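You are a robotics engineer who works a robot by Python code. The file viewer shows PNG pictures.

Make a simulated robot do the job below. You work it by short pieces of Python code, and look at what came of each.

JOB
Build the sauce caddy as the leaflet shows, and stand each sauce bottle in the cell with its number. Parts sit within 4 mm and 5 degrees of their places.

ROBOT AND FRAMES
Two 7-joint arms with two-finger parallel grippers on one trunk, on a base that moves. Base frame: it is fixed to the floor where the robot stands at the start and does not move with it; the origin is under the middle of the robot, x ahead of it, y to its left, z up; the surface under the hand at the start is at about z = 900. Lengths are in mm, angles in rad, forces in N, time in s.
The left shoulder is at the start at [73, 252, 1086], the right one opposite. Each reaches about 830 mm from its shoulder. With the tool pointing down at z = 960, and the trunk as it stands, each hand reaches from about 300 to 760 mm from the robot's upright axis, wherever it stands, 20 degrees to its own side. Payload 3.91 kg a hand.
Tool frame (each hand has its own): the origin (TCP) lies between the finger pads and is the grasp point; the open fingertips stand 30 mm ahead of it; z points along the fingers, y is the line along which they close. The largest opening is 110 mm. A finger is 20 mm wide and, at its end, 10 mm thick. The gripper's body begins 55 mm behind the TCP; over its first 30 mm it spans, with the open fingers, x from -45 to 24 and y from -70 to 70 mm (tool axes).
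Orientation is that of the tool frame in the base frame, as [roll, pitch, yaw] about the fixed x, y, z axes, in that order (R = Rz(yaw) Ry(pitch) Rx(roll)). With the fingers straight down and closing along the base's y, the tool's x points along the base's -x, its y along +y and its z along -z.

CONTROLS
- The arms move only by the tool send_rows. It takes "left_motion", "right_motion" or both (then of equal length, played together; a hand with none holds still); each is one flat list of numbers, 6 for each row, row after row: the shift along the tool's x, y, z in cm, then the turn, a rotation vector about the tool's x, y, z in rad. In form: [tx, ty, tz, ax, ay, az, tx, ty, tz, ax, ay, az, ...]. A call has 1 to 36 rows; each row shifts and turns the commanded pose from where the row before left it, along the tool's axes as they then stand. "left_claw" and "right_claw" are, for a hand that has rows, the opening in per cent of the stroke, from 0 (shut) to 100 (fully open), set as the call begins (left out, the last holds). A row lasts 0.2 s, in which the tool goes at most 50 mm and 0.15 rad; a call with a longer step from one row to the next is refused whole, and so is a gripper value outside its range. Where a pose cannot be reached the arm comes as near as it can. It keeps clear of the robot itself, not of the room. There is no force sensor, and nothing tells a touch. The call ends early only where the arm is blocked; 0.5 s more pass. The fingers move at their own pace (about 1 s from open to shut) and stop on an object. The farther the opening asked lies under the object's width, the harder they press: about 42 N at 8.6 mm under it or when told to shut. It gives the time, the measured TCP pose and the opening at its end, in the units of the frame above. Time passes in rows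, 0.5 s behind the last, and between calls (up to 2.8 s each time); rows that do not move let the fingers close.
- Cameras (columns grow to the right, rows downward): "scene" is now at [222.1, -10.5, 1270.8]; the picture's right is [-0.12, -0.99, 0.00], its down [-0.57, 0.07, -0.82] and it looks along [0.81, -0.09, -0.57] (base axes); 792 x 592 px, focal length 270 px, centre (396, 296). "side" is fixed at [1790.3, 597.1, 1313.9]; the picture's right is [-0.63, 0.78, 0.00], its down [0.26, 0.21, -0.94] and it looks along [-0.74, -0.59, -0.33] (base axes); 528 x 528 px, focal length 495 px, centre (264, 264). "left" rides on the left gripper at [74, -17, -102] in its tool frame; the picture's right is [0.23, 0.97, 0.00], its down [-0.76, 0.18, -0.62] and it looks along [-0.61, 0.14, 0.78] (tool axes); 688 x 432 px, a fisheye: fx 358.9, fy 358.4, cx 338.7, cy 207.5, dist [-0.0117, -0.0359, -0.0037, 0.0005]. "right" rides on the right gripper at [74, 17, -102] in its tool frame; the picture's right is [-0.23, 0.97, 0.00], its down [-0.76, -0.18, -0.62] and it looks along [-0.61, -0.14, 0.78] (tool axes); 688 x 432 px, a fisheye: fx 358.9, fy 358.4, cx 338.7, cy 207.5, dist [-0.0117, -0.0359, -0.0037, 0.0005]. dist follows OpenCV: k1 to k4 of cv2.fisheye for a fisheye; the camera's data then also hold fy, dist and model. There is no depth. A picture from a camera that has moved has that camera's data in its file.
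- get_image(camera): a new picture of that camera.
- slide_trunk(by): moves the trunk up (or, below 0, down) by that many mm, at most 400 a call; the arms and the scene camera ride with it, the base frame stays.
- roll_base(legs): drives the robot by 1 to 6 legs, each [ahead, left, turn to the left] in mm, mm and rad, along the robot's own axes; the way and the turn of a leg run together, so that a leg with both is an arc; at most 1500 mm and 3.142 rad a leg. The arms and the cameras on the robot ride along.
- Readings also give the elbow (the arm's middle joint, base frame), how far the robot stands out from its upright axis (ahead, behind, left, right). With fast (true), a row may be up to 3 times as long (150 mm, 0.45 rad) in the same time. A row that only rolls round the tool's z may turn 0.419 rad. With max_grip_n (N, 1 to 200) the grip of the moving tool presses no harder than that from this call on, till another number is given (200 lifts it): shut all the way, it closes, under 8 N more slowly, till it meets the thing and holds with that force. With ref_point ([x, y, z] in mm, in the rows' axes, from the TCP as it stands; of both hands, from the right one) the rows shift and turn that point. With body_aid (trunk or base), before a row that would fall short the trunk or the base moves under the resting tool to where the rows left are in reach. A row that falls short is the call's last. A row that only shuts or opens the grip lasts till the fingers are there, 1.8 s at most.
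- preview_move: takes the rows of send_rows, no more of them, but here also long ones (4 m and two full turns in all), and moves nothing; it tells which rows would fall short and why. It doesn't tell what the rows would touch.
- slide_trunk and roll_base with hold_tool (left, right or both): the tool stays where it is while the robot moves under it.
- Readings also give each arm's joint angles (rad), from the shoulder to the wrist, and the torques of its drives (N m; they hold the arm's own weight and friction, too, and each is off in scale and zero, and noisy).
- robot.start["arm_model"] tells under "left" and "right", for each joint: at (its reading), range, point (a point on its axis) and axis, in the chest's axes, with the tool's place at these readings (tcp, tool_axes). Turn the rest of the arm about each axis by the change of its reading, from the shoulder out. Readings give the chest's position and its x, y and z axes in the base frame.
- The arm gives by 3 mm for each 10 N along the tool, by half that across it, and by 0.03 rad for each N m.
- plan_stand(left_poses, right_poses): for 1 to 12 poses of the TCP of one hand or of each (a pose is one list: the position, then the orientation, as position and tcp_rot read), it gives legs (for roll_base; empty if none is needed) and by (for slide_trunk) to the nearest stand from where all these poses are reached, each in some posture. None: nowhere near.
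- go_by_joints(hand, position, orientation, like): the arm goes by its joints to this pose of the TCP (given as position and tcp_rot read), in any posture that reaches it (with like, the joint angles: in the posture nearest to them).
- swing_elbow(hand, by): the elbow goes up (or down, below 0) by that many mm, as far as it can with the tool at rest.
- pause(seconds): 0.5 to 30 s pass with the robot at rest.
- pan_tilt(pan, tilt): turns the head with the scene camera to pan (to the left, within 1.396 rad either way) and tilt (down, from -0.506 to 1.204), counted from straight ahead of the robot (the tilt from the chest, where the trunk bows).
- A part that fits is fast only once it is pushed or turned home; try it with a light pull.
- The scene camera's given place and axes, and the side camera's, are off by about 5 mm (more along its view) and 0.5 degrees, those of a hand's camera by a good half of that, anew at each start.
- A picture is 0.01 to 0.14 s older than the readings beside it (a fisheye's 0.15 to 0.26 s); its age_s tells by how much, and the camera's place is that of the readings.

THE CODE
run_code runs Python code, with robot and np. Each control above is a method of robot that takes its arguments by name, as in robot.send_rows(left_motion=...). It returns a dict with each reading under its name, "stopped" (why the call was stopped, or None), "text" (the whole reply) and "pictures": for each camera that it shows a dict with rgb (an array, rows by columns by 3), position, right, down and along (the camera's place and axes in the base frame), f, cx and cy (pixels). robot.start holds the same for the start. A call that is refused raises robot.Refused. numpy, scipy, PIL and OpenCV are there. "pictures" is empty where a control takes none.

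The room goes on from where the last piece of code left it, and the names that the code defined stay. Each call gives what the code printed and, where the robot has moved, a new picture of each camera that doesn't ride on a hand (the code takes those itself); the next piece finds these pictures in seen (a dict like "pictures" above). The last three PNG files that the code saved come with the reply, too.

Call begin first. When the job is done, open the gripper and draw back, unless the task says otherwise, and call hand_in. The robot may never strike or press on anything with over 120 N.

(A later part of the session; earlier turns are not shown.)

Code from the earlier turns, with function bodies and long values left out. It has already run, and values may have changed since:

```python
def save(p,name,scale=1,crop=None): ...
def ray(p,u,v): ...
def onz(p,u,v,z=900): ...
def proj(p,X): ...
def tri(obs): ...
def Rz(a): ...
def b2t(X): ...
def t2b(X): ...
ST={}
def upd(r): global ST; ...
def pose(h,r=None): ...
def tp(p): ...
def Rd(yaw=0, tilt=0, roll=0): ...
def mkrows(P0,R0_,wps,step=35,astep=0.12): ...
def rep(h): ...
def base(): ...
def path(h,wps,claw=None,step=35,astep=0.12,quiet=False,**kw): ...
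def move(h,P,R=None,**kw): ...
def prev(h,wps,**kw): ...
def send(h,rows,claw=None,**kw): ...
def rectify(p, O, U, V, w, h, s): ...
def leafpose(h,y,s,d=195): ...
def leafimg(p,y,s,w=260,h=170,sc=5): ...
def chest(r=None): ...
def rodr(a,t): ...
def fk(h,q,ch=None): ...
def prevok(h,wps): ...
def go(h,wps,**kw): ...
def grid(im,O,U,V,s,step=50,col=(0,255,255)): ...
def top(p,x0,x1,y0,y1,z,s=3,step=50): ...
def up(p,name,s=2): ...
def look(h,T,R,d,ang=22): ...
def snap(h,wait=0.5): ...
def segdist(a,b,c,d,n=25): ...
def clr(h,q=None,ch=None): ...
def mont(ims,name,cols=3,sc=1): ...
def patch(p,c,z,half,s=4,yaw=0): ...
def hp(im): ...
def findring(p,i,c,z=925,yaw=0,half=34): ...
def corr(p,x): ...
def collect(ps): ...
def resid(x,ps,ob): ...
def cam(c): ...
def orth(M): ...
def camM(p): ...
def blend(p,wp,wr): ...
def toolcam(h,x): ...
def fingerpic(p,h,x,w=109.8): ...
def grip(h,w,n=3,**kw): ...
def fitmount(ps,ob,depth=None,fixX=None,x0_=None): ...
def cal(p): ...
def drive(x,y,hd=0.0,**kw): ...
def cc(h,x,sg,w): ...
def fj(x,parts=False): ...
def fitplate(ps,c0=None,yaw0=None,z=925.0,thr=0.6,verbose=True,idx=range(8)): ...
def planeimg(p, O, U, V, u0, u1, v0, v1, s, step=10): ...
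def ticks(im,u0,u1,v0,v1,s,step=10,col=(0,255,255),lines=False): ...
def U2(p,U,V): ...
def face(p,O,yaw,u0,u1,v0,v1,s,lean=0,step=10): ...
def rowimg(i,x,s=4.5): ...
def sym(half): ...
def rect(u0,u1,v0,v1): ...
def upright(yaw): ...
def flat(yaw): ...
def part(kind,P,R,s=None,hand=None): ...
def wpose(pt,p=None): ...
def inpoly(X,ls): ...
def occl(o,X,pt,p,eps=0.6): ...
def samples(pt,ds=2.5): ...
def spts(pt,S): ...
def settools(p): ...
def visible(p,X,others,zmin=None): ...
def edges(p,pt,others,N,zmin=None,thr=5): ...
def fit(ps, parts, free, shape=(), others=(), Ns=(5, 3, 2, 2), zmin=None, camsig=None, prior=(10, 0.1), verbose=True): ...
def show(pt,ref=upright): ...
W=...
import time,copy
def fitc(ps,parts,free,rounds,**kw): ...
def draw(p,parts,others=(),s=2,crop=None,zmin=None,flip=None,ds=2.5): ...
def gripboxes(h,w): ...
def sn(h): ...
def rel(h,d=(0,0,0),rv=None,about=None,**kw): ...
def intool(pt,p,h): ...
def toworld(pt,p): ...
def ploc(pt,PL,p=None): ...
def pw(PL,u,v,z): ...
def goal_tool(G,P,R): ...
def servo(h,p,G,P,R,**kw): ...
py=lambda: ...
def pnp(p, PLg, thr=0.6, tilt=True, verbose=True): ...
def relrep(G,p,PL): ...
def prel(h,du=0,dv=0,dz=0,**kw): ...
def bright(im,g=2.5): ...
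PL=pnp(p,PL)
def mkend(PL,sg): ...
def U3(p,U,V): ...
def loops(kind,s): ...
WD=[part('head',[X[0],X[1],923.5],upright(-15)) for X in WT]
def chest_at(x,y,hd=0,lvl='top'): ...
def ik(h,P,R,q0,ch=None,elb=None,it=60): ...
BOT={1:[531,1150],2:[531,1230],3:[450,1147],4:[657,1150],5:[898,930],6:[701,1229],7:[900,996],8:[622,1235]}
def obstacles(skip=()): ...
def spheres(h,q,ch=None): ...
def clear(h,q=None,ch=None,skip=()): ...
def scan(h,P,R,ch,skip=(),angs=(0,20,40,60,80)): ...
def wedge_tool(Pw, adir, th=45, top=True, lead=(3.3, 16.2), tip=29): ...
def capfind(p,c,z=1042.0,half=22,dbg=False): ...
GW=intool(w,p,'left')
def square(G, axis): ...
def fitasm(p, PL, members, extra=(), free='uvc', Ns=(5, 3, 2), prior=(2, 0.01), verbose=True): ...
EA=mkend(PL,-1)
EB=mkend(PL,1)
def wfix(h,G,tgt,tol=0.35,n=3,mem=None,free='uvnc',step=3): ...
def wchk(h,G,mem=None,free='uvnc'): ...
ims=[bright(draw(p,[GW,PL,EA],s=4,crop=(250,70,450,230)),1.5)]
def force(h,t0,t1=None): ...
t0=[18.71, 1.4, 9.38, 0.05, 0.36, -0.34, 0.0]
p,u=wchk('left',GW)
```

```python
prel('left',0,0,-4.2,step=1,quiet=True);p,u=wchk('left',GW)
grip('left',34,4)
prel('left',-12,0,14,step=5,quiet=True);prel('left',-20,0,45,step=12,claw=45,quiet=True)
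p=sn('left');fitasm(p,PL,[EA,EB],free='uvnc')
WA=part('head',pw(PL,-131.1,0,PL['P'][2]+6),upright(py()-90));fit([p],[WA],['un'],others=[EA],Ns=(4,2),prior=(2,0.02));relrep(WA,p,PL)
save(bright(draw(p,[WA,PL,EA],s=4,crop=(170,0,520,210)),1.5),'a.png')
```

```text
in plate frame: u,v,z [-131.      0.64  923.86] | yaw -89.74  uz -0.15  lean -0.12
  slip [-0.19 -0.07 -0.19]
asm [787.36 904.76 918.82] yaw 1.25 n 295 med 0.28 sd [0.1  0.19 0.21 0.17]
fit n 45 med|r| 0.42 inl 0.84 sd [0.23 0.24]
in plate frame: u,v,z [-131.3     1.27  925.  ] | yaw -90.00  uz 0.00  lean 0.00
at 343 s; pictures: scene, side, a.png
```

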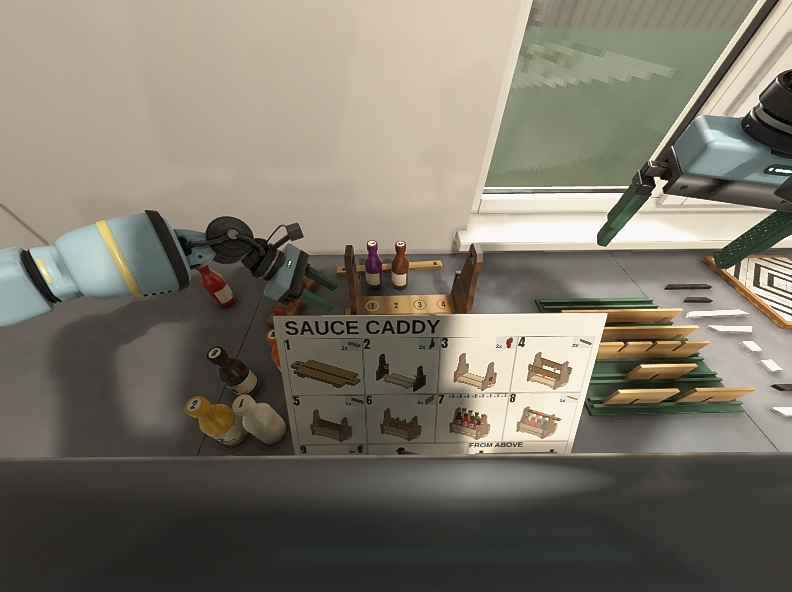

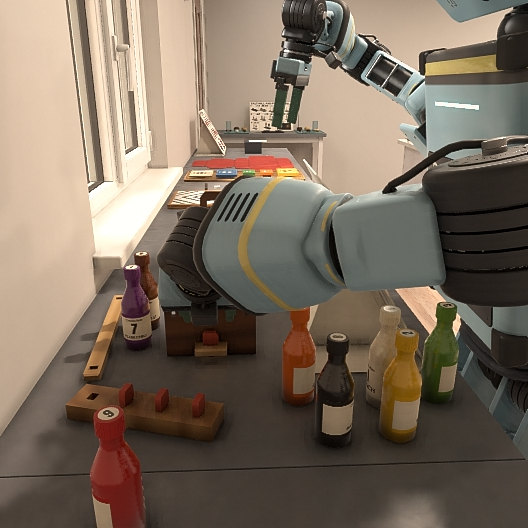

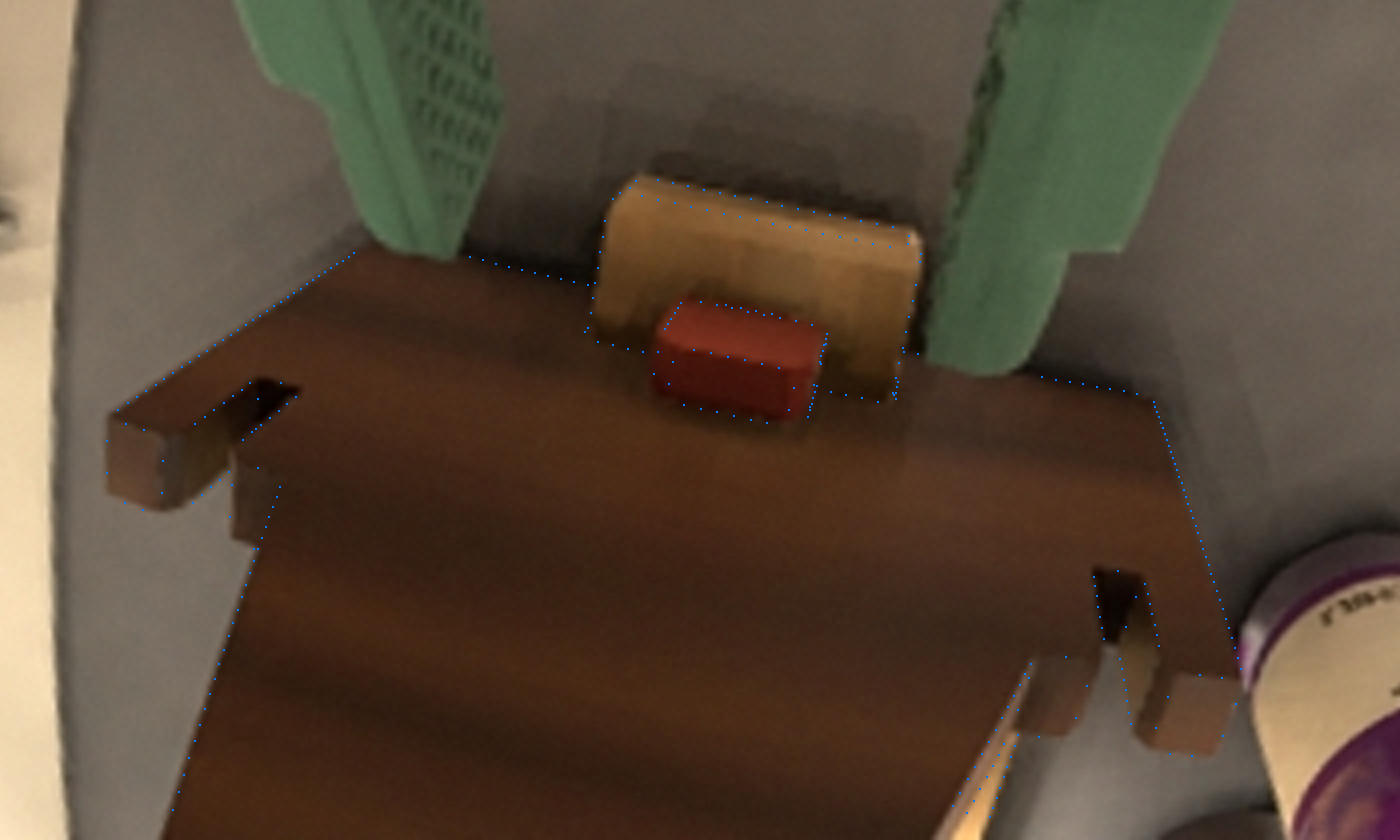

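```python
def pickwedge(w0,ad=-15,**kw):
    w=copy.deepcopy(w0)
    for dz,st,cl in((35,15,40),(8,8,31),(0.4,3,31)):
        if dz==35: go('left',[(wedge_tool(w['P'],ad,**kw)[0]+[0,0,35],wedge_tool(w['P'],ad,**kw)[1])],step=st,claw=cl,quiet=True)
        else: rel('left',wedge_tool(w['P'],ad,**kw)[0]+[0,0,dz]-p.get('tools')['left'][0],step=st,claw=cl,quiet=True)
        p=sn('left');fit([p],[w],['unb'],Ns=(6,3,2),prior=(2,0.01),verbose=False);show(w);print(clear('left'))
    d=wedge_tool(w['P'],ad,**kw)[0]-p['tools']['left'][0];print('left to go',d)
    if np.linalg.norm(d)>0.6: rel('left',d,quiet=True)
    print(grip('left',0,7,max_grip_n=30));p=sn('left');fit([p],[w],['un'],Ns=(4,2),prior=(1,0.02),verbose=False);G=intool(w,p,'left');square(G,0)
    rel('left',[0,0,40],step=4,quiet=True)
    p=sn('left');g0=G['P'].copy();fit([p],[G],['un'],Ns=(4,2),prior=(1,0.02));print(g0,G['P'],G['R'].round(3))
    save(bright(draw(p,[G],s=5,crop=(270,80,430,220),ds=1.5),1.5),'a.png');return G
P,R=wedge_tool(WD[2]['P'],-15)
go('left',[([800,1130,1065],Rd(115,-45)),(P+[0,0,110],R)],step=20,astep=0.08);print(clear('left'))
upd(robot.swing_elbow(hand='left',by=45))
GW=pickwedge(WD[2])
P,R=goal_tool(GW,pw(PL,131.1,0,925),upright(py()+90));print(P,R[:,2])
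for y in(400,450,500,550,600): print(y);scan('left',P,R,chest_at(300,y),angs=(45,70))
```

```text
left P [ 861.9 1187.8 1060.8] rot(xyz vs down) [ -0.1  44.8 164.9] w 50.0 q [1.908, 0.892, -2.019, 1.847, -2.243, 0.726, 1.08] elb [ 532. 1440. 1288.]
{'upper': (206, 3), 'fore': (123, 4), 'hand': (96, 30), 'cam': (155, 'wall')}
head P [ 884.73 1182.52  922.67] yaw -14.13 u_z(deg) 0.00 lean 0.00
{'upper': (195, 2), 'fore': (68, 4), 'hand': (74, 6), 'cam': (143, 6)}
head P [ 884.53 1182.46  922.67] yaw -14.28 u_z(deg) 0.00 lean 0.00
{'upper': (185, 2), 'fore': (50, 8), 'hand': (68, 4), 'cam': (130, 6)}
head P [ 884.77 1182.89  922.67] yaw -14.16 u_z(deg) 0.00 lean 0.00
{'upper': (181, 2), 'fore': (46, 8), 'hand': (64, 'table'), 'cam': (128, 6)}
left to go [ 0.37 -0.22 -0.54]
23.2
fit n 32 med|r| 0.2 inl 0.97 sd [0.18 0.15]
[-3.2   0.03 38.4 ] [-3.17  0.14 38.43] [[ 0.    0.71 -0.71]
 [ 1.    0.   -0.  ]
 [-0.   -0.71 -0.71]]
[790.62 748.77 954.42] [-0.02  0.71 -0.71]
400
 dist 515
   45 err 0.0 [ 1.91  0.4  -2.47  1.47 -1.69  1.46  2.65] [ 620.  764. 1296.] {'upper': (58, 20), 'fore': (54, 30), 'hand': (56, 30), 'cam': (29, 30)}
   70 err 0.3 [ 1.95  0.34 -2.57  1.47 -1.62  1.39  2.66] [ 623.  749. 1308.] {'upper': (71, 20), 'fore': (62, 30), 'hand': (56, 30), 'cam': (29, 30)}
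450
 dist 521
   45 err 0.0 [ 1.89  0.29 -2.45  1.44 -1.62  1.49  2.7 ] [ 631.  778. 1294.] {'upper': (58, 20), 'fore': (49, 30), 'hand': (56, 30), 'cam': (29, 30)}
   70 err 0.4 [ 1.94  0.22 -2.57  1.44 -1.52  1.4   2.7 ] [ 633.  759. 1309.] {'upper': (74, 20), 'fore': (59, 30), 'hand': (56, 30), 'cam': (29, 30)}
500
 dist 532
   45 err 0.0 [ 1.87  0.18 -2.42  1.38 -1.55  1.52  2.72] [ 638.  791. 1289.] {'upper': (56, 20), 'fore': (44, 30), 'hand': (56, 30), 'cam': (29, 30)}
   70 err 0.5 [ 1.94  0.09 -2.57  1.38 -1.43  1.41  2.72] [ 638.  767. 1308.] {'upper': (73, 20), 'fore': (57, 30), 'hand': (56, 30), 'cam': (29, 30)}
550
 dist 547
   45 err 0.0 [ 1.85  0.06 -2.4   1.29 -1.49  1.56  2.74] [ 641.  801. 1282.] {'upper': (51, 20), 'fore': (40, 30), 'hand': (56, 30), 'cam': (29, 30)}
   70 err 0.5 [ 1.92 -0.03 -2.57  1.29 -1.33  1.43  2.72] [ 638.  774. 1302.] {'upper': (68, 20), 'fore': (54, 30), 'hand': (56, 30), 'cam': (29, 30)}
600
 dist 566
   45 err 0.0 [ 1.82 -0.07 -2.39  1.18 -1.43  1.59  2.73] [ 639.  810. 1271.] {'upper': (40, 20), 'fore': (36, 30), 'hand': (56, 30), 'cam': (29, 30)}
   70 err 0.3 [ 1.89 -0.16 -2.57  1.18 -1.25  1.47  2.7 ] [ 633.  784. 1291.] {'upper': (57, 20), 'fore': (51, 30), 'hand': (56, 30), 'cam': (29, 30)}
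at 359 s; pictures: scene, side, a.png
```

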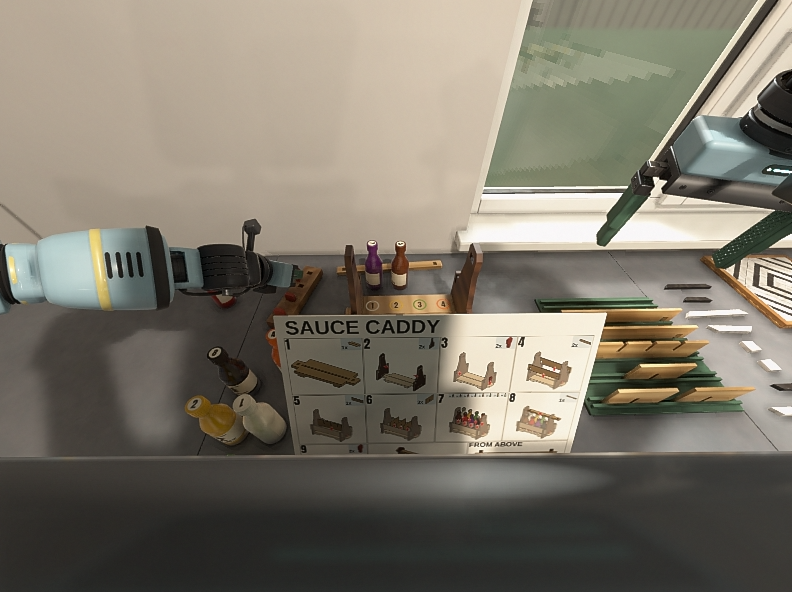

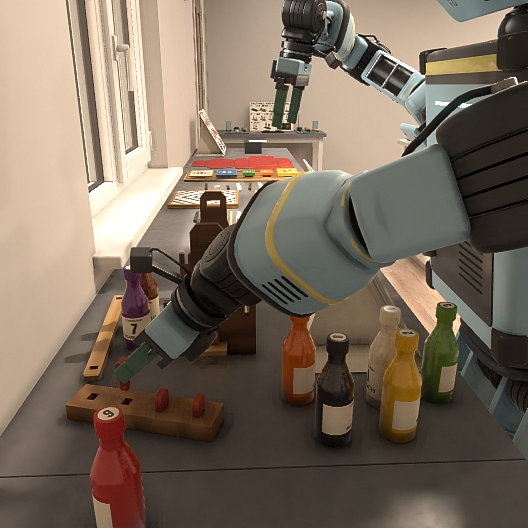

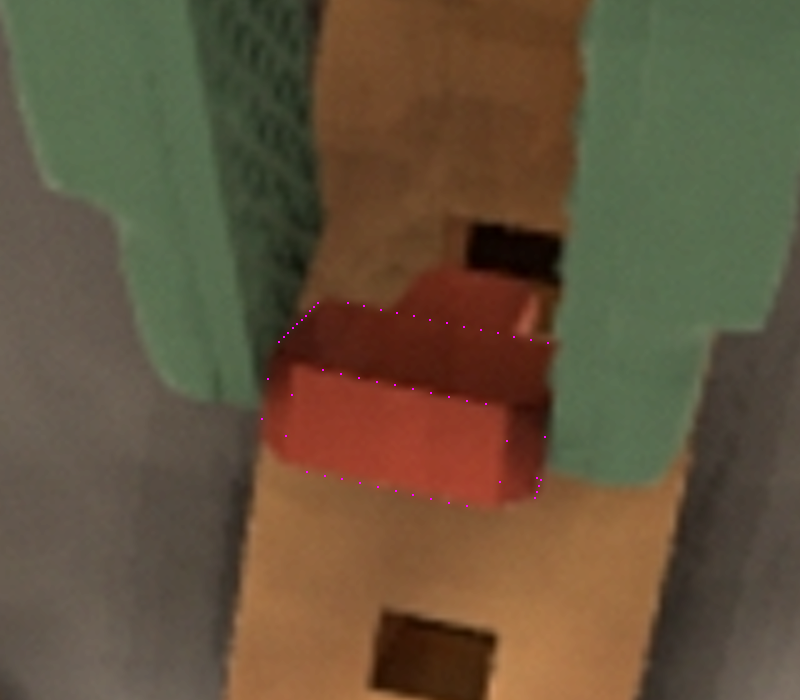

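```python
go('left',[([850,1190,1100],None),([760,1200,1270],Rd(190,-10))],step=25,astep=0.1);print(clear('left'))
drive(298,545);rep('left');print(clear('left'))
Pg,Rg=goal_tool(GW,pw(PL,131.1+25,0,1080),upright(py()+90));print(Pg)
go('left',[([770,700,1240],Rd(240,-20))],step=25,astep=0.1)
r=upd(robot.swing_elbow(hand='left',by=80));rep('left');print(clear('left'))
go('left',[(Pg+[0,0,70],Rg)],step=20,astep=0.08);print(clear('left'))
```

```text
left P [ 760.4 1201.6 1270.2] rot(xyz vs down) [   0.1   10.  -169.9] w 23.2 q [2.468, 0.763, -1.998, 1.696, -1.189, 1.541, 1.012] elb [ 502. 1405. 1424.]
{'upper': (238, 3), 'fore': (239, 'wall'), 'hand': (204, 20), 'cam': (179, 'wall')}
!! stopped in leg 1: the robot was blocked (the scanner: something stands in the base's way); the commanded pose is now the measured one ["stopped in leg 1: the robot was blocked (the scanner: something stands in the base's way); the commanded pose is now the measured one"]
base [292.8 566.8] hd -0.003 trunk [-508.0, 6.0] chest [ 281.  568. 1258.] head [0.0, 0.848] t 369.8
left P [ 757.7  825.1 1270.5] rot(xyz vs down) [   0.2   10.  -169.9] w 23.2 q [2.468, 0.764, -1.998, 1.696, -1.19, 1.539, 1.012] elb [ 500. 1032. 1421.]
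{'upper': (194, 20), 'fore': (219, 20), 'hand': (184, 20), 'cam': (182, 'wall')}
[ 791.17  723.77 1109.42]
left P [ 768.7  703.  1239.2] rot(xyz vs down) [  -0.1   19.9 -120.1] w 23.2 q [2.431, 0.293, -2.096, 1.56, -1.171, 1.536, 2.091] elb [ 555.  889. 1462.]
left P [ 768.4  702.7 1241.2] rot(xyz vs down) [  -0.    19.9 -120.1] w 23.2 q [2.709, 0.082, -2.496, 1.571, -0.799, 1.248, 1.897] elb [ 509.  831. 1520.]
{'upper': (220, 20), 'fore': (230, 20), 'hand': (151, 20), 'cam': (224, 'wall')}
left P [ 791.4  723.2 1178.7] rot(xyz vs down) [  0.4  45.4 -88.5] w 23.2 q [2.318, -0.031, -2.391, 1.293, -1.155, 1.745, 2.503] elb [ 589.  785. 1424.]
{'upper': (165, 20), 'fore': (167, 20), 'hand': (121, 30), 'cam': (183, 30)}
at 376 s; pictures: scene, side
```

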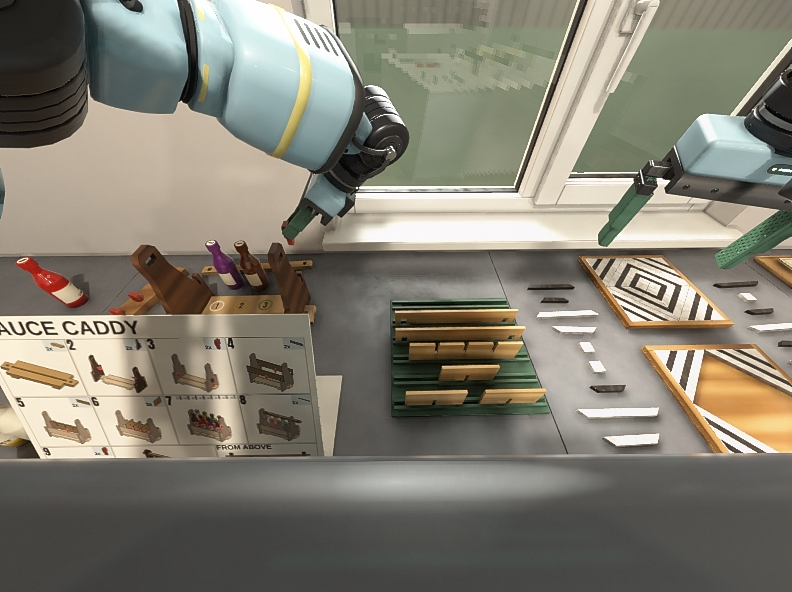

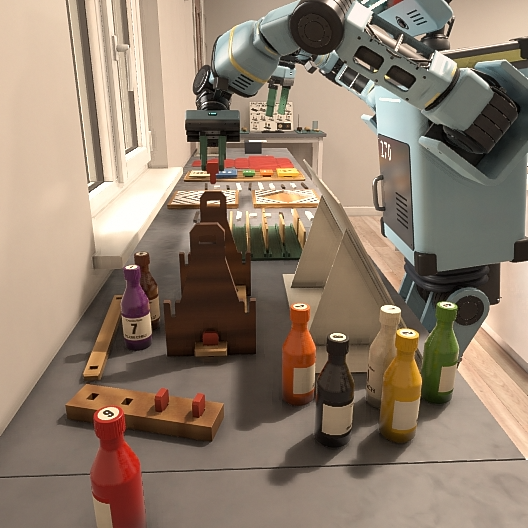

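```python
for z in(1110,1040):
    go('left',[([Pg[0],Pg[1],z],Rg)],step=15,quiet=True)
    upd(robot.swing_elbow(hand='left',by=30));rep('left');print(clear('left'))
p=sn('left');fitasm(p,PL,[EA,EB],[GW]);relrep(GW,p,PL)
save(draw(p,[GW,PL,EB],s=4,crop=(170,20,520,230)),'a.png')
```

```text
left P [ 793.   724.  1108.4] rot(xyz vs down) [ -0.4  44.9 -89.1] w 23.2 q [2.239, -0.096, -2.513, 1.304, -1.108, 1.592, 2.552] elb [ 600.  771. 1396.]
{'upper': (146, 20), 'fore': (131, 20), 'hand': (87, 30), 'cam': (121, 30)}
left P [ 791.5  722.1 1040.9] rot(xyz vs down) [  0.1  44.9 -88.6] w 23.2 q [2.098, -0.117, -2.536, 1.274, -1.169, 1.527, 2.632] elb [ 614.  764. 1356.]
{'upper': (112, 20), 'fore': (97, 20), 'hand': (83, 30), 'cam': (73, 30)}
asm [787.91 904.94 918.82] yaw 1.16 n 266 med 0.17 sd [0.12 0.19 0.17]
in plate frame: u,v,z [ 157.78    0.06 1012.03] | yaw 90.16  uz 0.23  lean 0.09
at 381 s; pictures: scene, side, a.png
```

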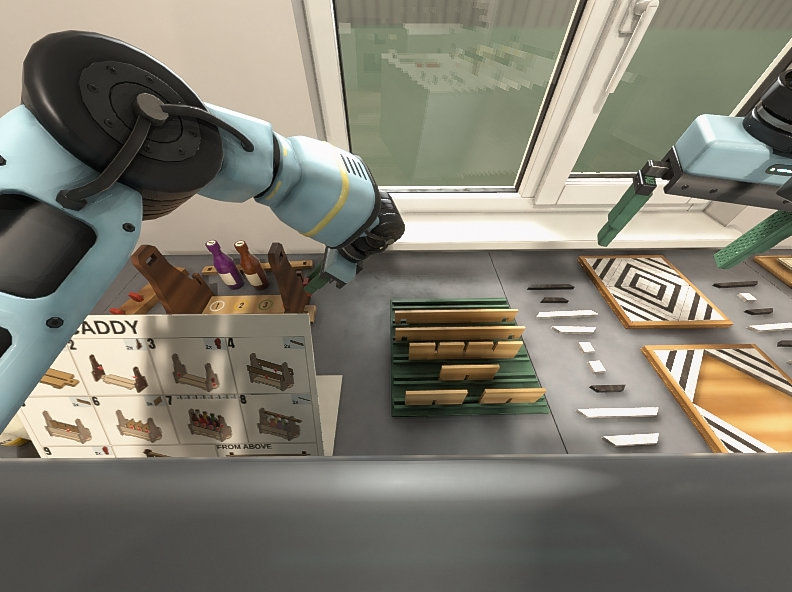

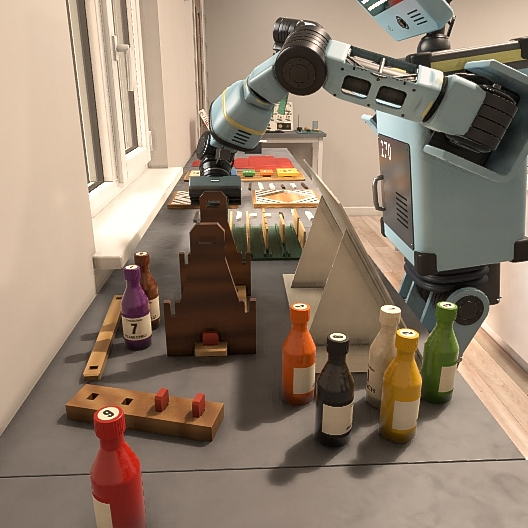

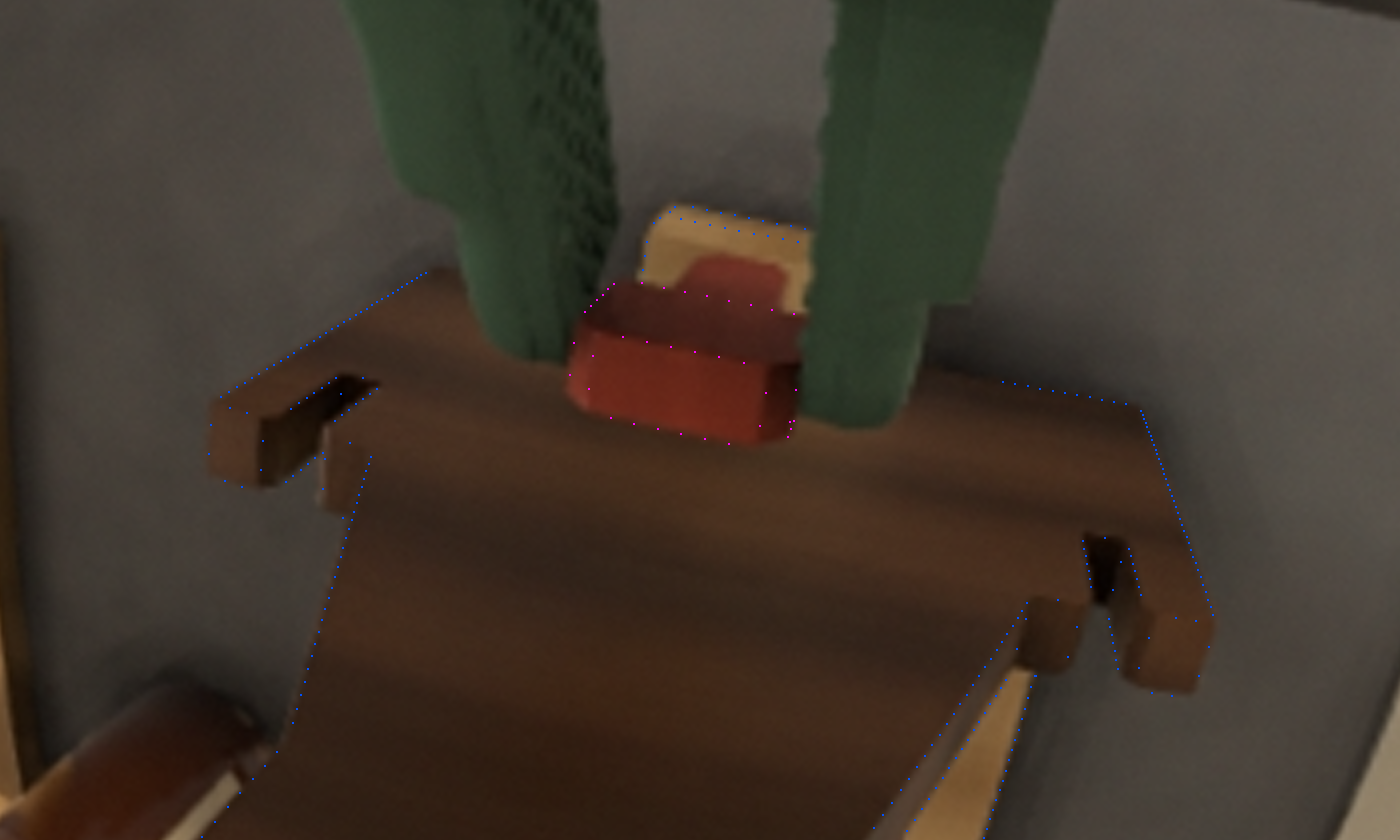

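```python
prel('left',-12,0,-54,step=8,quiet=True);upd(robot.swing_elbow(hand='left',by=20));rep('left');print(clear('left'))
p,u=wchk('left',GW)
prel('left',134-u[0],-u[1],952-u[2],step=3,quiet=True)
p,u=wfix('left',GW,[131.2,0,950],n=4);print(clear('left'));t0=ST['left_joint torques']
save(bright(draw(p,[GW,PL,EB],s=4,crop=(170,20,520,230)),1.5),'a.png')
```

```text
left P [790.  734.7 986.6] rot(xyz vs down) [  0.1  44.9 -88.4] w 23.2 q [1.967, -0.084, -2.527, 1.244, -1.276, 1.497, 2.683] elb [ 626.  774. 1314.]
{'upper': (79, 20), 'fore': (77, 30), 'hand': (70, 30), 'cam': (41, 30)}
in plate frame: u,v,z [143.93  -0.54 956.07] | yaw 90.00  uz 0.19  lean 0.11
  slip [-0.02 -0.01 -0.02]
in plate frame: u,v,z [133.89   0.72 950.92] | yaw 90.05  uz 0.25  lean 0.19
in plate frame: u,v,z [130.98  -0.88 950.4 ] | yaw 90.05  uz 0.20  lean 0.14
in plate frame: u,v,z [131.08   0.19 950.23] | yaw 90.03  uz 0.24  lean 0.15
{'upper': (63, 20), 'fore': (52, 30), 'hand': (56, 30), 'cam': (27, 30)}
at 389 s; pictures: scene, side, a.png
```

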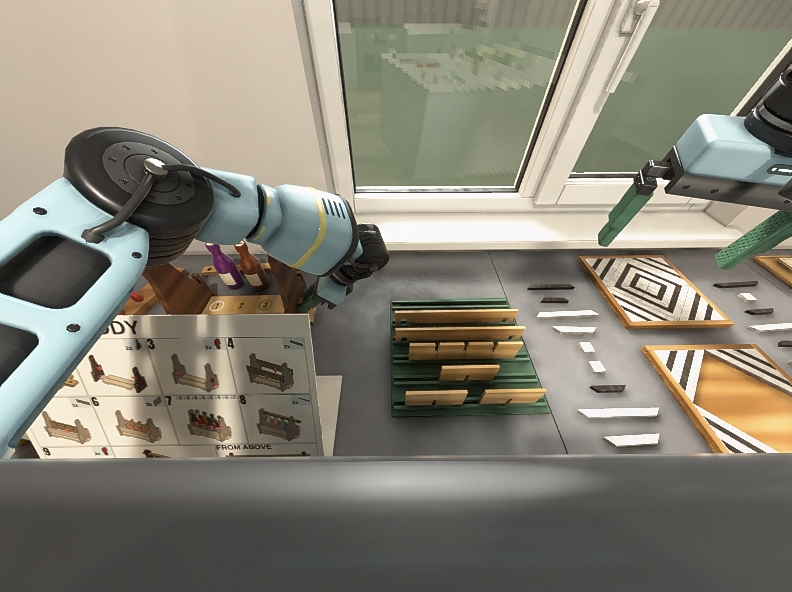

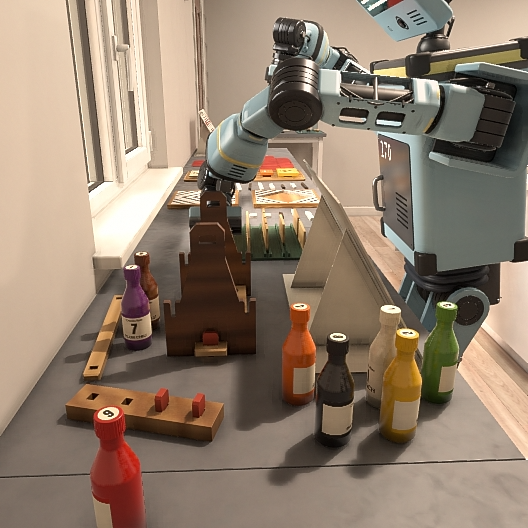

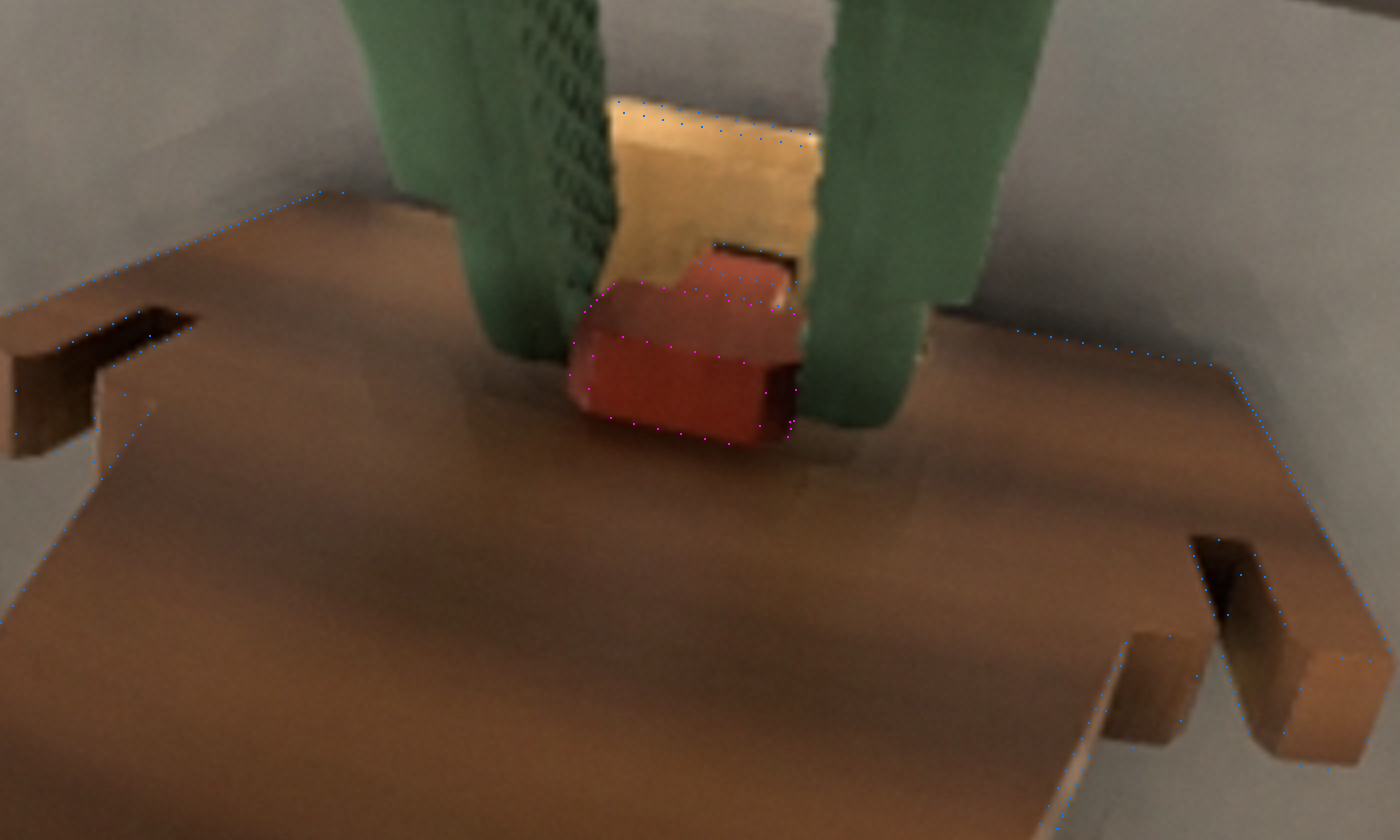

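```python
prel('left',0.1,-0.4,-9,step=1.5,quiet=True);p,u=wchk('left',GW);print(force('left',t0),clear('left'));t0=ST['left_joint torques']
if u[2]<942.5:
    prel('left',131.1-u[0],0,-10,step=2,quiet=True);p,u=wchk('left',GW);print(force('left',t0),clear('left'));t0=ST['left_joint torques']
    if u[2]<933:
        prel('left',131.1-u[0],0,925-u[2],step=1,quiet=True);p,u=wchk('left',GW);print(force('left',t0))
        prel('left',0,0,-1.7,step=1,quiet=True);p,u=wchk('left',GW);print(force('left',t0),clear('left'))
save(bright(draw(p,[GW,PL,EB],s=4,crop=(170,20,520,230)),1.5),'a.png')
```

```text
in plate frame: u,v,z [131.06  -0.51 941.69] | yaw 89.93  uz 0.35  lean -0.17
  slip [-0.07 -0.01 -0.07]
[1.7 3.5 1.5] {'upper': (42, 20), 'fore': (39, 30), 'hand': (56, 30), 'cam': (27, 30)}
in plate frame: u,v,z [131.37  -0.81 931.03] | yaw 90.22  uz 0.27  lean 0.16
  slip [-0.12 -0.01 -0.12]
[-1.4 -1.9 -2.9] {'upper': (36, 20), 'fore': (35, 30), 'hand': (57, 30), 'cam': (28, 30)}
in plate frame: u,v,z [131.5   -0.02 925.36] | yaw 90.12  uz 0.16  lean 0.12
  slip [-0.21 -0.   -0.21]
[-0.1 -0.6  0.4]
in plate frame: u,v,z [131.61  -0.51 924.38] | yaw 90.16  uz 0.30  lean -0.13
  slip [-0.2  0.  -0.2]
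[0.1 1.5 3.2] {'upper': (30, 20), 'fore': (34, 30), 'hand': (58, 30), 'cam': (31, 30)}
at 397 s; pictures: scene, side, a.png
```

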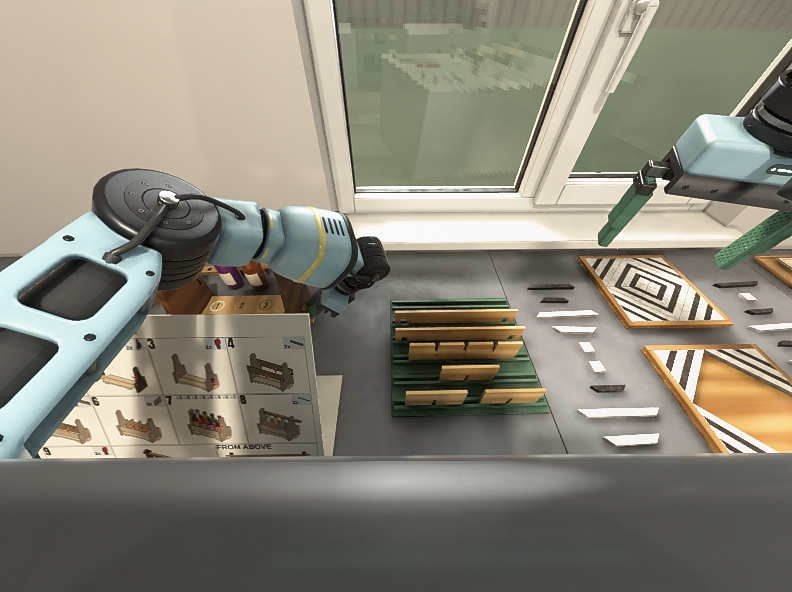

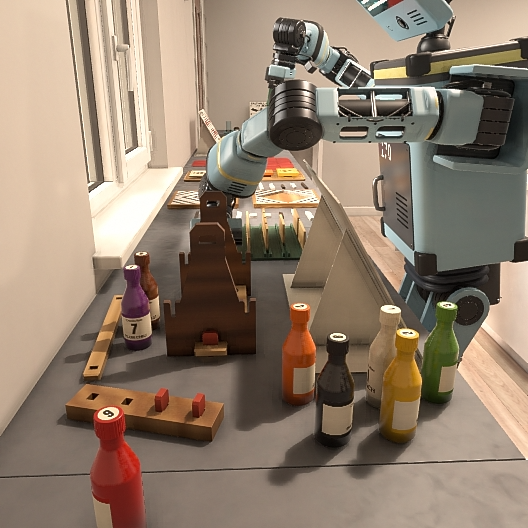

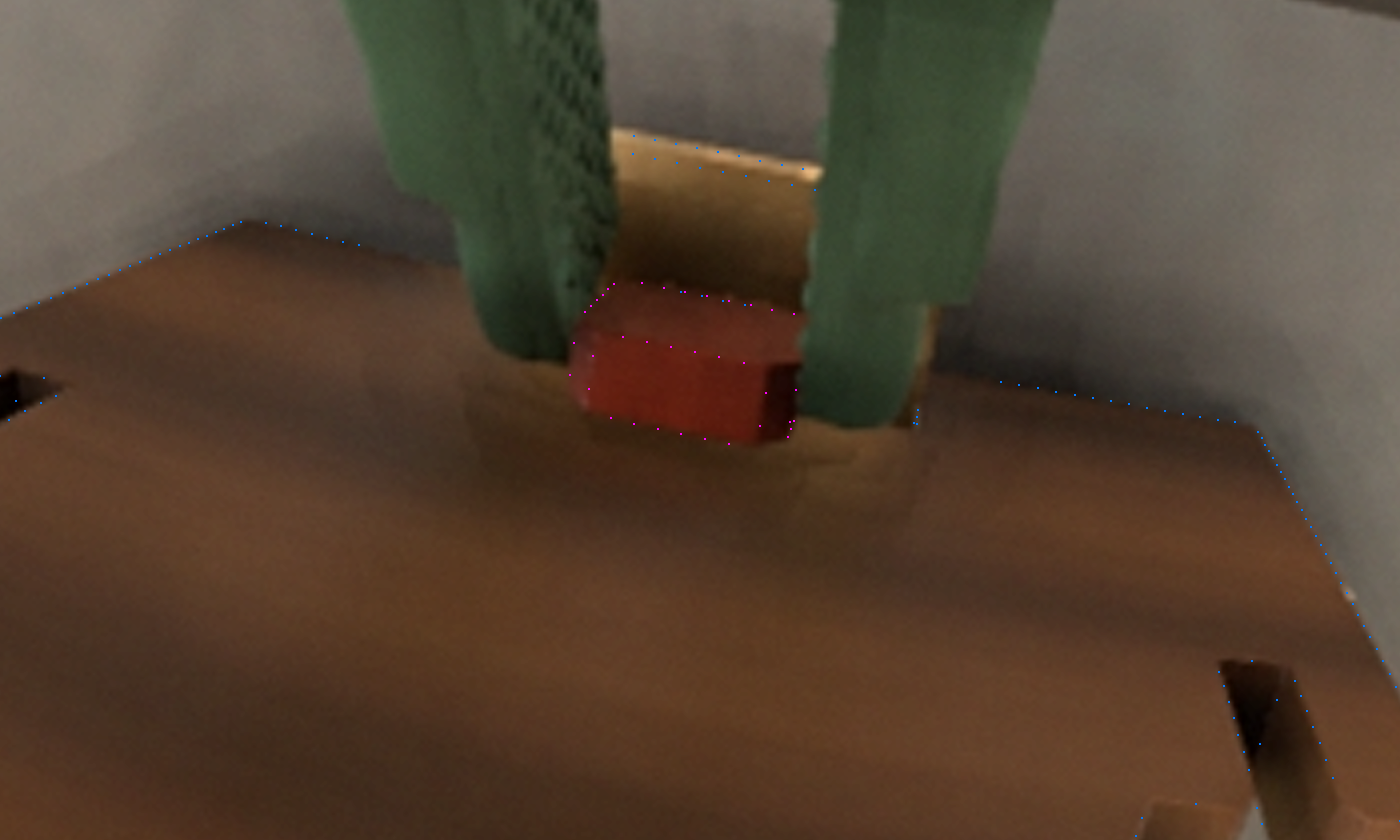

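```python
P0,R0_=pose('left')
path('left',[(P0,None),(P0,None),(P0,None),(P0,None),(P0+PL['R']@[12,0,14],None,7),(P0+PL['R']@[32,0,60],None,15)],claw=31);print(clear('left'))
upd(robot.swing_elbow(hand='left',by=60));print(clear('left'))
p=sn('left');fitasm(p,PL,[EA,EB],free='uvnc')
WB=part('head',pw(PL,131.1,0,PL['P'][2]+6),upright(py()+90));fit([p],[WB],['un'],others=[EB],Ns=(4,2),prior=(2,0.02));relrep(WB,p,PL)
save(bright(draw(p,[WB,PL,EB],s=4,crop=(170,0,520,210)),1.5),'a.png')
go('left',[([790,715,1180],None),([740,740,1270],Rd(210,-10)),([680,820,1290],Rd(130,0)),([620,870,1300],Rd(50,10))],claw=100);print(clear('left'))
```

```text
left P [ 790.6  715.4 1013. ] rot(xyz vs down) [  0.4  44.7 -88.4] w 33.8 q [1.89, 0.021, -2.227, 1.239, -1.499, 1.737, 2.709] elb [ 634.  802. 1294.]
{'upper': (60, 20), 'fore': (80, 30), 'hand': (89, 30), 'cam': (67, 30)}
{'upper': (95, 20), 'fore': (90, 20), 'hand': (88, 30), 'cam': (65, 30)}
asm [787.98 904.38 918.42] yaw 1.00 n 262 med 0.22 sd [0.1  0.21 0.26 0.2 ]
fit n 47 med|r| 0.29 inl 0.91 sd [0.24 0.25]
in plate frame: u,v,z [131.82  -0.85 925.  ] | yaw 90.00  uz 0.00  lean 0.00
left P [ 621.3  868.6 1301. ] rot(xyz vs down) [ 0.  -9.8 50.3] w 109.7 q [2.522, 1.04, -1.726, 2.072, -1.119, 1.901, -1.222] elb [ 443. 1091. 1390.]
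{'upper': (194, 20), 'fore': (222, 20), 'hand': (176, 20), 'cam': (206, 20)}
at 410 s; pictures: scene, side, a.png
```

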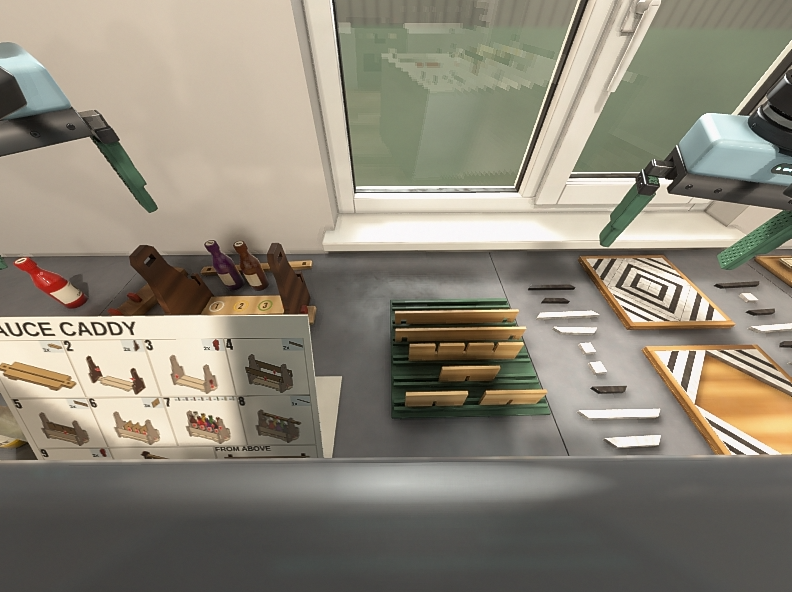

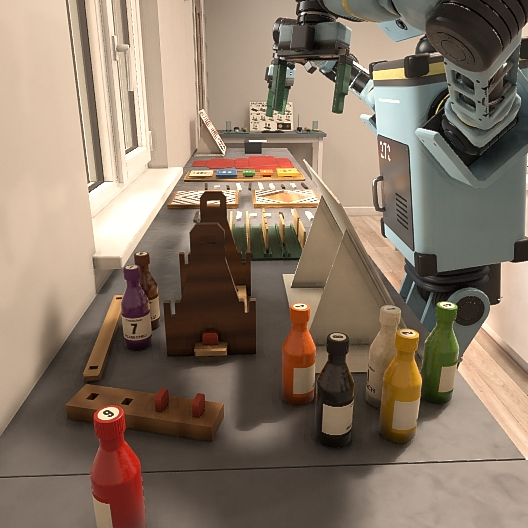

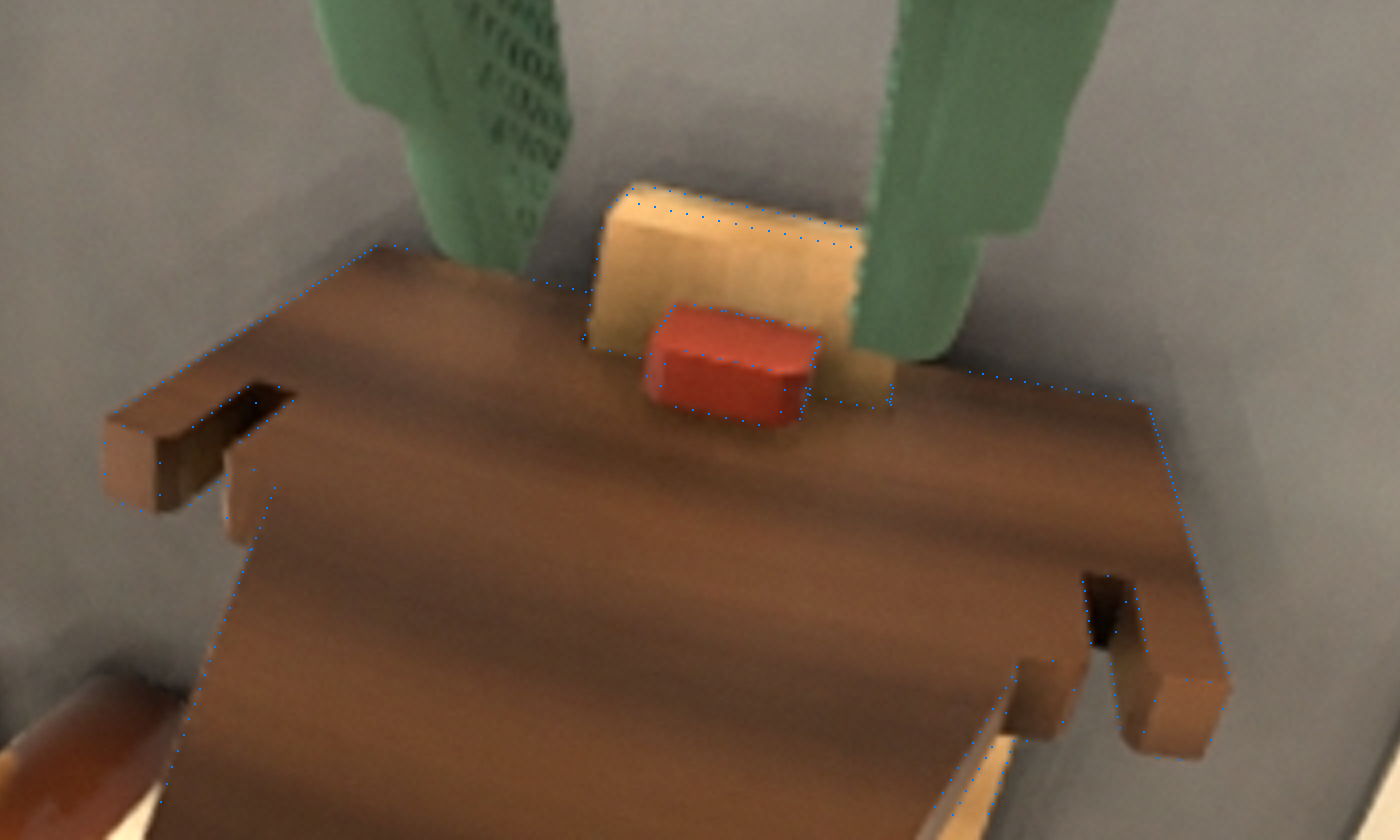

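```python
BOT[5]=[898,930];BOT[7]=[900,996]
for nm,Pp in[('far',pw(PL,25,58.3,1005)),('near',pw(PL,25,-58.3,1005)),('long',pw(PL,25,0,1000))]:
    for y in(800,950):
        print(nm,y);scan('right',Pp,Rd(-89),chest_at(298,y),angs=(30,50,80))
for nm,Pp in[('railA',[767,397,968]),('c3',[580,351,980])]:
    for y in(700,800): print(nm,y);scan('right',Pp,Rd(-89),chest_at(298,y),angs=(30,))
```

```text
far 800
 dist 638
   30 err 0.0 [ 1.72 -0.37 -2.09  0.44 -1.08  1.36 -0.84] [ 607.  692. 1244.] {'upper': (5, 20), 'fore': (28, 30), 'hand': (28, 5), 'cam': (49, 30)}
   50 err 7.0 [ 1.77 -0.4  -2.4   0.44 -0.75  1.3  -0.88] [ 605.  697. 1255.] {'upper': (15, 20), 'fore': (31, 30), 'hand': (32, 30), 'cam': (56, 30)}
   80 err 22.3 [ 1.8  -0.4  -2.54  0.45 -0.59  1.28 -0.91] [ 607.  694. 1260.] {'upper': (20, 20), 'fore': (31, 30), 'hand': (20, 30), 'cam': (54, 5)}
far 950
 dist 574
   30 err 0.0 [ 1.87  0.14 -2.11  1.12 -1.18  1.2  -0.72] [ 637.  678. 1296.] {'upper': (63, 20), 'fore': (38, 30), 'hand': (28, 5), 'cam': (49, 30)}
   50 err 0.0 [ 2.01  0.02 -2.42  1.12 -0.84  1.04 -0.84] [ 631.  710. 1334.] {'upper': (95, 20), 'fore': (53, 30), 'hand': (28, 5), 'cam': (49, 30)}
   80 err 2.6 [ 2.06 -0.05 -2.57  1.12 -0.64  0.97 -0.92] [ 625.  730. 1349.] {'upper': (106, 20), 'fore': (60, 30), 'hand': (28, 5), 'cam': (48, 30)}
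near 800
 dist 541
   30 err 0.0 [ 1.91 -0.11 -2.05  1.33 -1.22  1.15 -0.28] [ 630.  610. 1310.] {'upper': (87, 20), 'fore': (57, 30), 'hand': (37, 30), 'cam': (31, 30)}
   50 err 0.0 [ 2.08 -0.22 -2.3   1.33 -0.89  0.96 -0.4 ] [ 610.  644. 1356.] {'upper': (118, 20), 'fore': (66, 30), 'hand': (37, 30), 'cam': (31, 30)}
   80 err 2.3 [ 2.24 -0.4  -2.57  1.33 -0.42  0.8  -0.66] [ 576.  693. 1388.] {'upper': (147, 20), 'fore': (65, 20), 'hand': (39, 30), 'cam': (31, 30)}
near 950
 dist 465
   30 err 0.0 [ 1.99  0.3  -2.13  1.71 -1.33  1.08 -0.31] [ 622.  624. 1334.] {'upper': (99, 20), 'fore': (63, 30), 'hand': (37, 30), 'cam': (31, 30)}
   50 err 0.0 [ 2.19  0.14 -2.41  1.71 -1.04  0.83 -0.44] [ 610.  673. 1392.] {'upper': (139, 20), 'fore': (66, 30), 'hand': (37, 30), 'cam': (31, 30)}
   80 err 33.4 [ 2.32 -0.04 -2.57  1.72 -0.69  0.65 -0.66] [ 592.  727. 1427.] {'upper': (164, 20), 'fore': (75, 20), 'hand': (61, 30), 'cam': (21, 30)}
long 800
 dist 589
   30 err 0.0 [ 1.84 -0.18 -2.07  1.01 -1.16  1.22 -0.5 ] [ 627.  634. 1285.] {'upper': (56, 20), 'fore': (35, 30), 'hand': (37, 30), 'cam': (28, 30)}
   50 err 0.0 [ 1.97 -0.28 -2.34  1.01 -0.82  1.07 -0.61] [ 614.  660. 1319.] {'upper': (81, 20), 'fore': (48, 30), 'hand': (37, 30), 'cam': (28, 30)}
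   80 err 1.9 [ 2.06 -0.38 -2.57  1.01 -0.5   0.98 -0.74] [ 599.  686. 1338.] {'upper': (98, 20), 'fore': (54, 30), 'hand': (38, 30), 'cam': (27, 30)}
long 950
 dist 520
   30 err 0.0 [ 1.93  0.23 -2.12  1.45 -1.26  1.12 -0.51] [ 631.  646. 1315.] {'upper': (81, 20), 'fore': (42, 30), 'hand': (37, 30), 'cam': (28, 30)}
   50 err 0.0 [ 2.1   0.09 -2.42  1.45 -0.94  0.91 -0.64] [ 622.  687. 1365.] {'upper': (117, 20), 'fore': (53, 30), 'hand': (37, 30), 'cam': (28, 30)}
   80 err 13.4 [ 2.19 -0.02 -2.57  1.45 -0.7   0.8  -0.77] [ 612.  720. 1387.] {'upper': (135, 20), 'fore': (60, 30), 'hand': (45, 30), 'cam': (21, 30)}
railA 700
 dist 474
   30 err 0.0 [ 2.    0.77 -2.3   1.67 -1.39  1.03 -0.82] [ 555.  232. 1310.] {'upper': (313, 20), 'fore': (200, 'table'), 'hand': (111, 'table'), 'cam': (157, 'table')}
railA 800
 dist 495
   30 err 0.0 [ 2.03  0.93 -2.37  1.57 -1.35  1.05 -1.09] [ 516.  293. 1305.] {'upper': (256, 20), 'fore': (200, 'table'), 'hand': (111, 'table'), 'cam': (157, 'table')}
c3 700
 dist 303
   30 err 0.0 [ 2.31  1.32 -2.57  2.35 -1.76  1.18 -0.59] [ 402.  130. 1292.] {'upper': (309, 'table'), 'fore': (212, 'table'), 'hand': (123, 'table'), 'cam': (169, 'table')}
c3 800
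 dist 348
   30 err 1.2 [ 2.46  1.68 -2.57  2.19 -1.78  1.41 -1.03] [ 308.  215. 1224.] {'upper': (252, 'table'), 'fore': (212, 'table'), 'hand': (123, 'table'), 'cam': (169, 'table')}
at 410 s; pictures: none, as the robot has not moved
```

```python
go('left',[([600,900,1310],Rd(40,10))],quiet=True)
drive(298,950)
RACK={k:copy.deepcopy(W[k]) for k in('railA','railB','long','c1','c2','c3')}
def rackview(name,du,h='right',zc=1090,yaw=-89.45):
    pt=RACK[name];X=pt['P']+pt['R'][:,0]*du
    go(h,[([X[0],X[1],zc],Rd(yaw))],claw=30,quiet=True)
    p=sn(h);fit([p],list(RACK.values()),['unb']*len(RACK),zmin=921,Ns=(5,3,2),prior=(2,0.004));show(pt);rep(h)
    return p
go('right',[([720,450,1200],Rd(-70,0))],quiet=True)
p=rackview('railA',10)
save(draw(p,list(RACK.values()),zmin=921,s=3,crop=(100,0,560,270)),'a.png')
```

```text
base [297.  951.2] hd 0.002 trunk [-507.0, 7.0] chest [ 286.  952. 1257.] head [0.0, 0.848] t 414.9
fit n 896 med|r| 0.13 inl 0.95 sd [1.01 0.08 0.12 0.83 0.08 0.14 0.12 0.09 0.18 0.13 0.12 0.27 0.19 0.17 0.34 0.19 0.22 0.32]
rail P [768.52 422.6  908.49] yaw 0.61 u_z(deg) -0.00 lean 0.43
right P [ 767.6  411.2 1090.8] rot(xyz vs down) [  0.2  -0.2 -89.4] w 32.4 q [2.159, 1.154, -2.105, 1.325, -1.377, 1.473, -1.464] elb [ 460.  406. 1305.]
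at 419 s; pictures: scene, side, a.png
```

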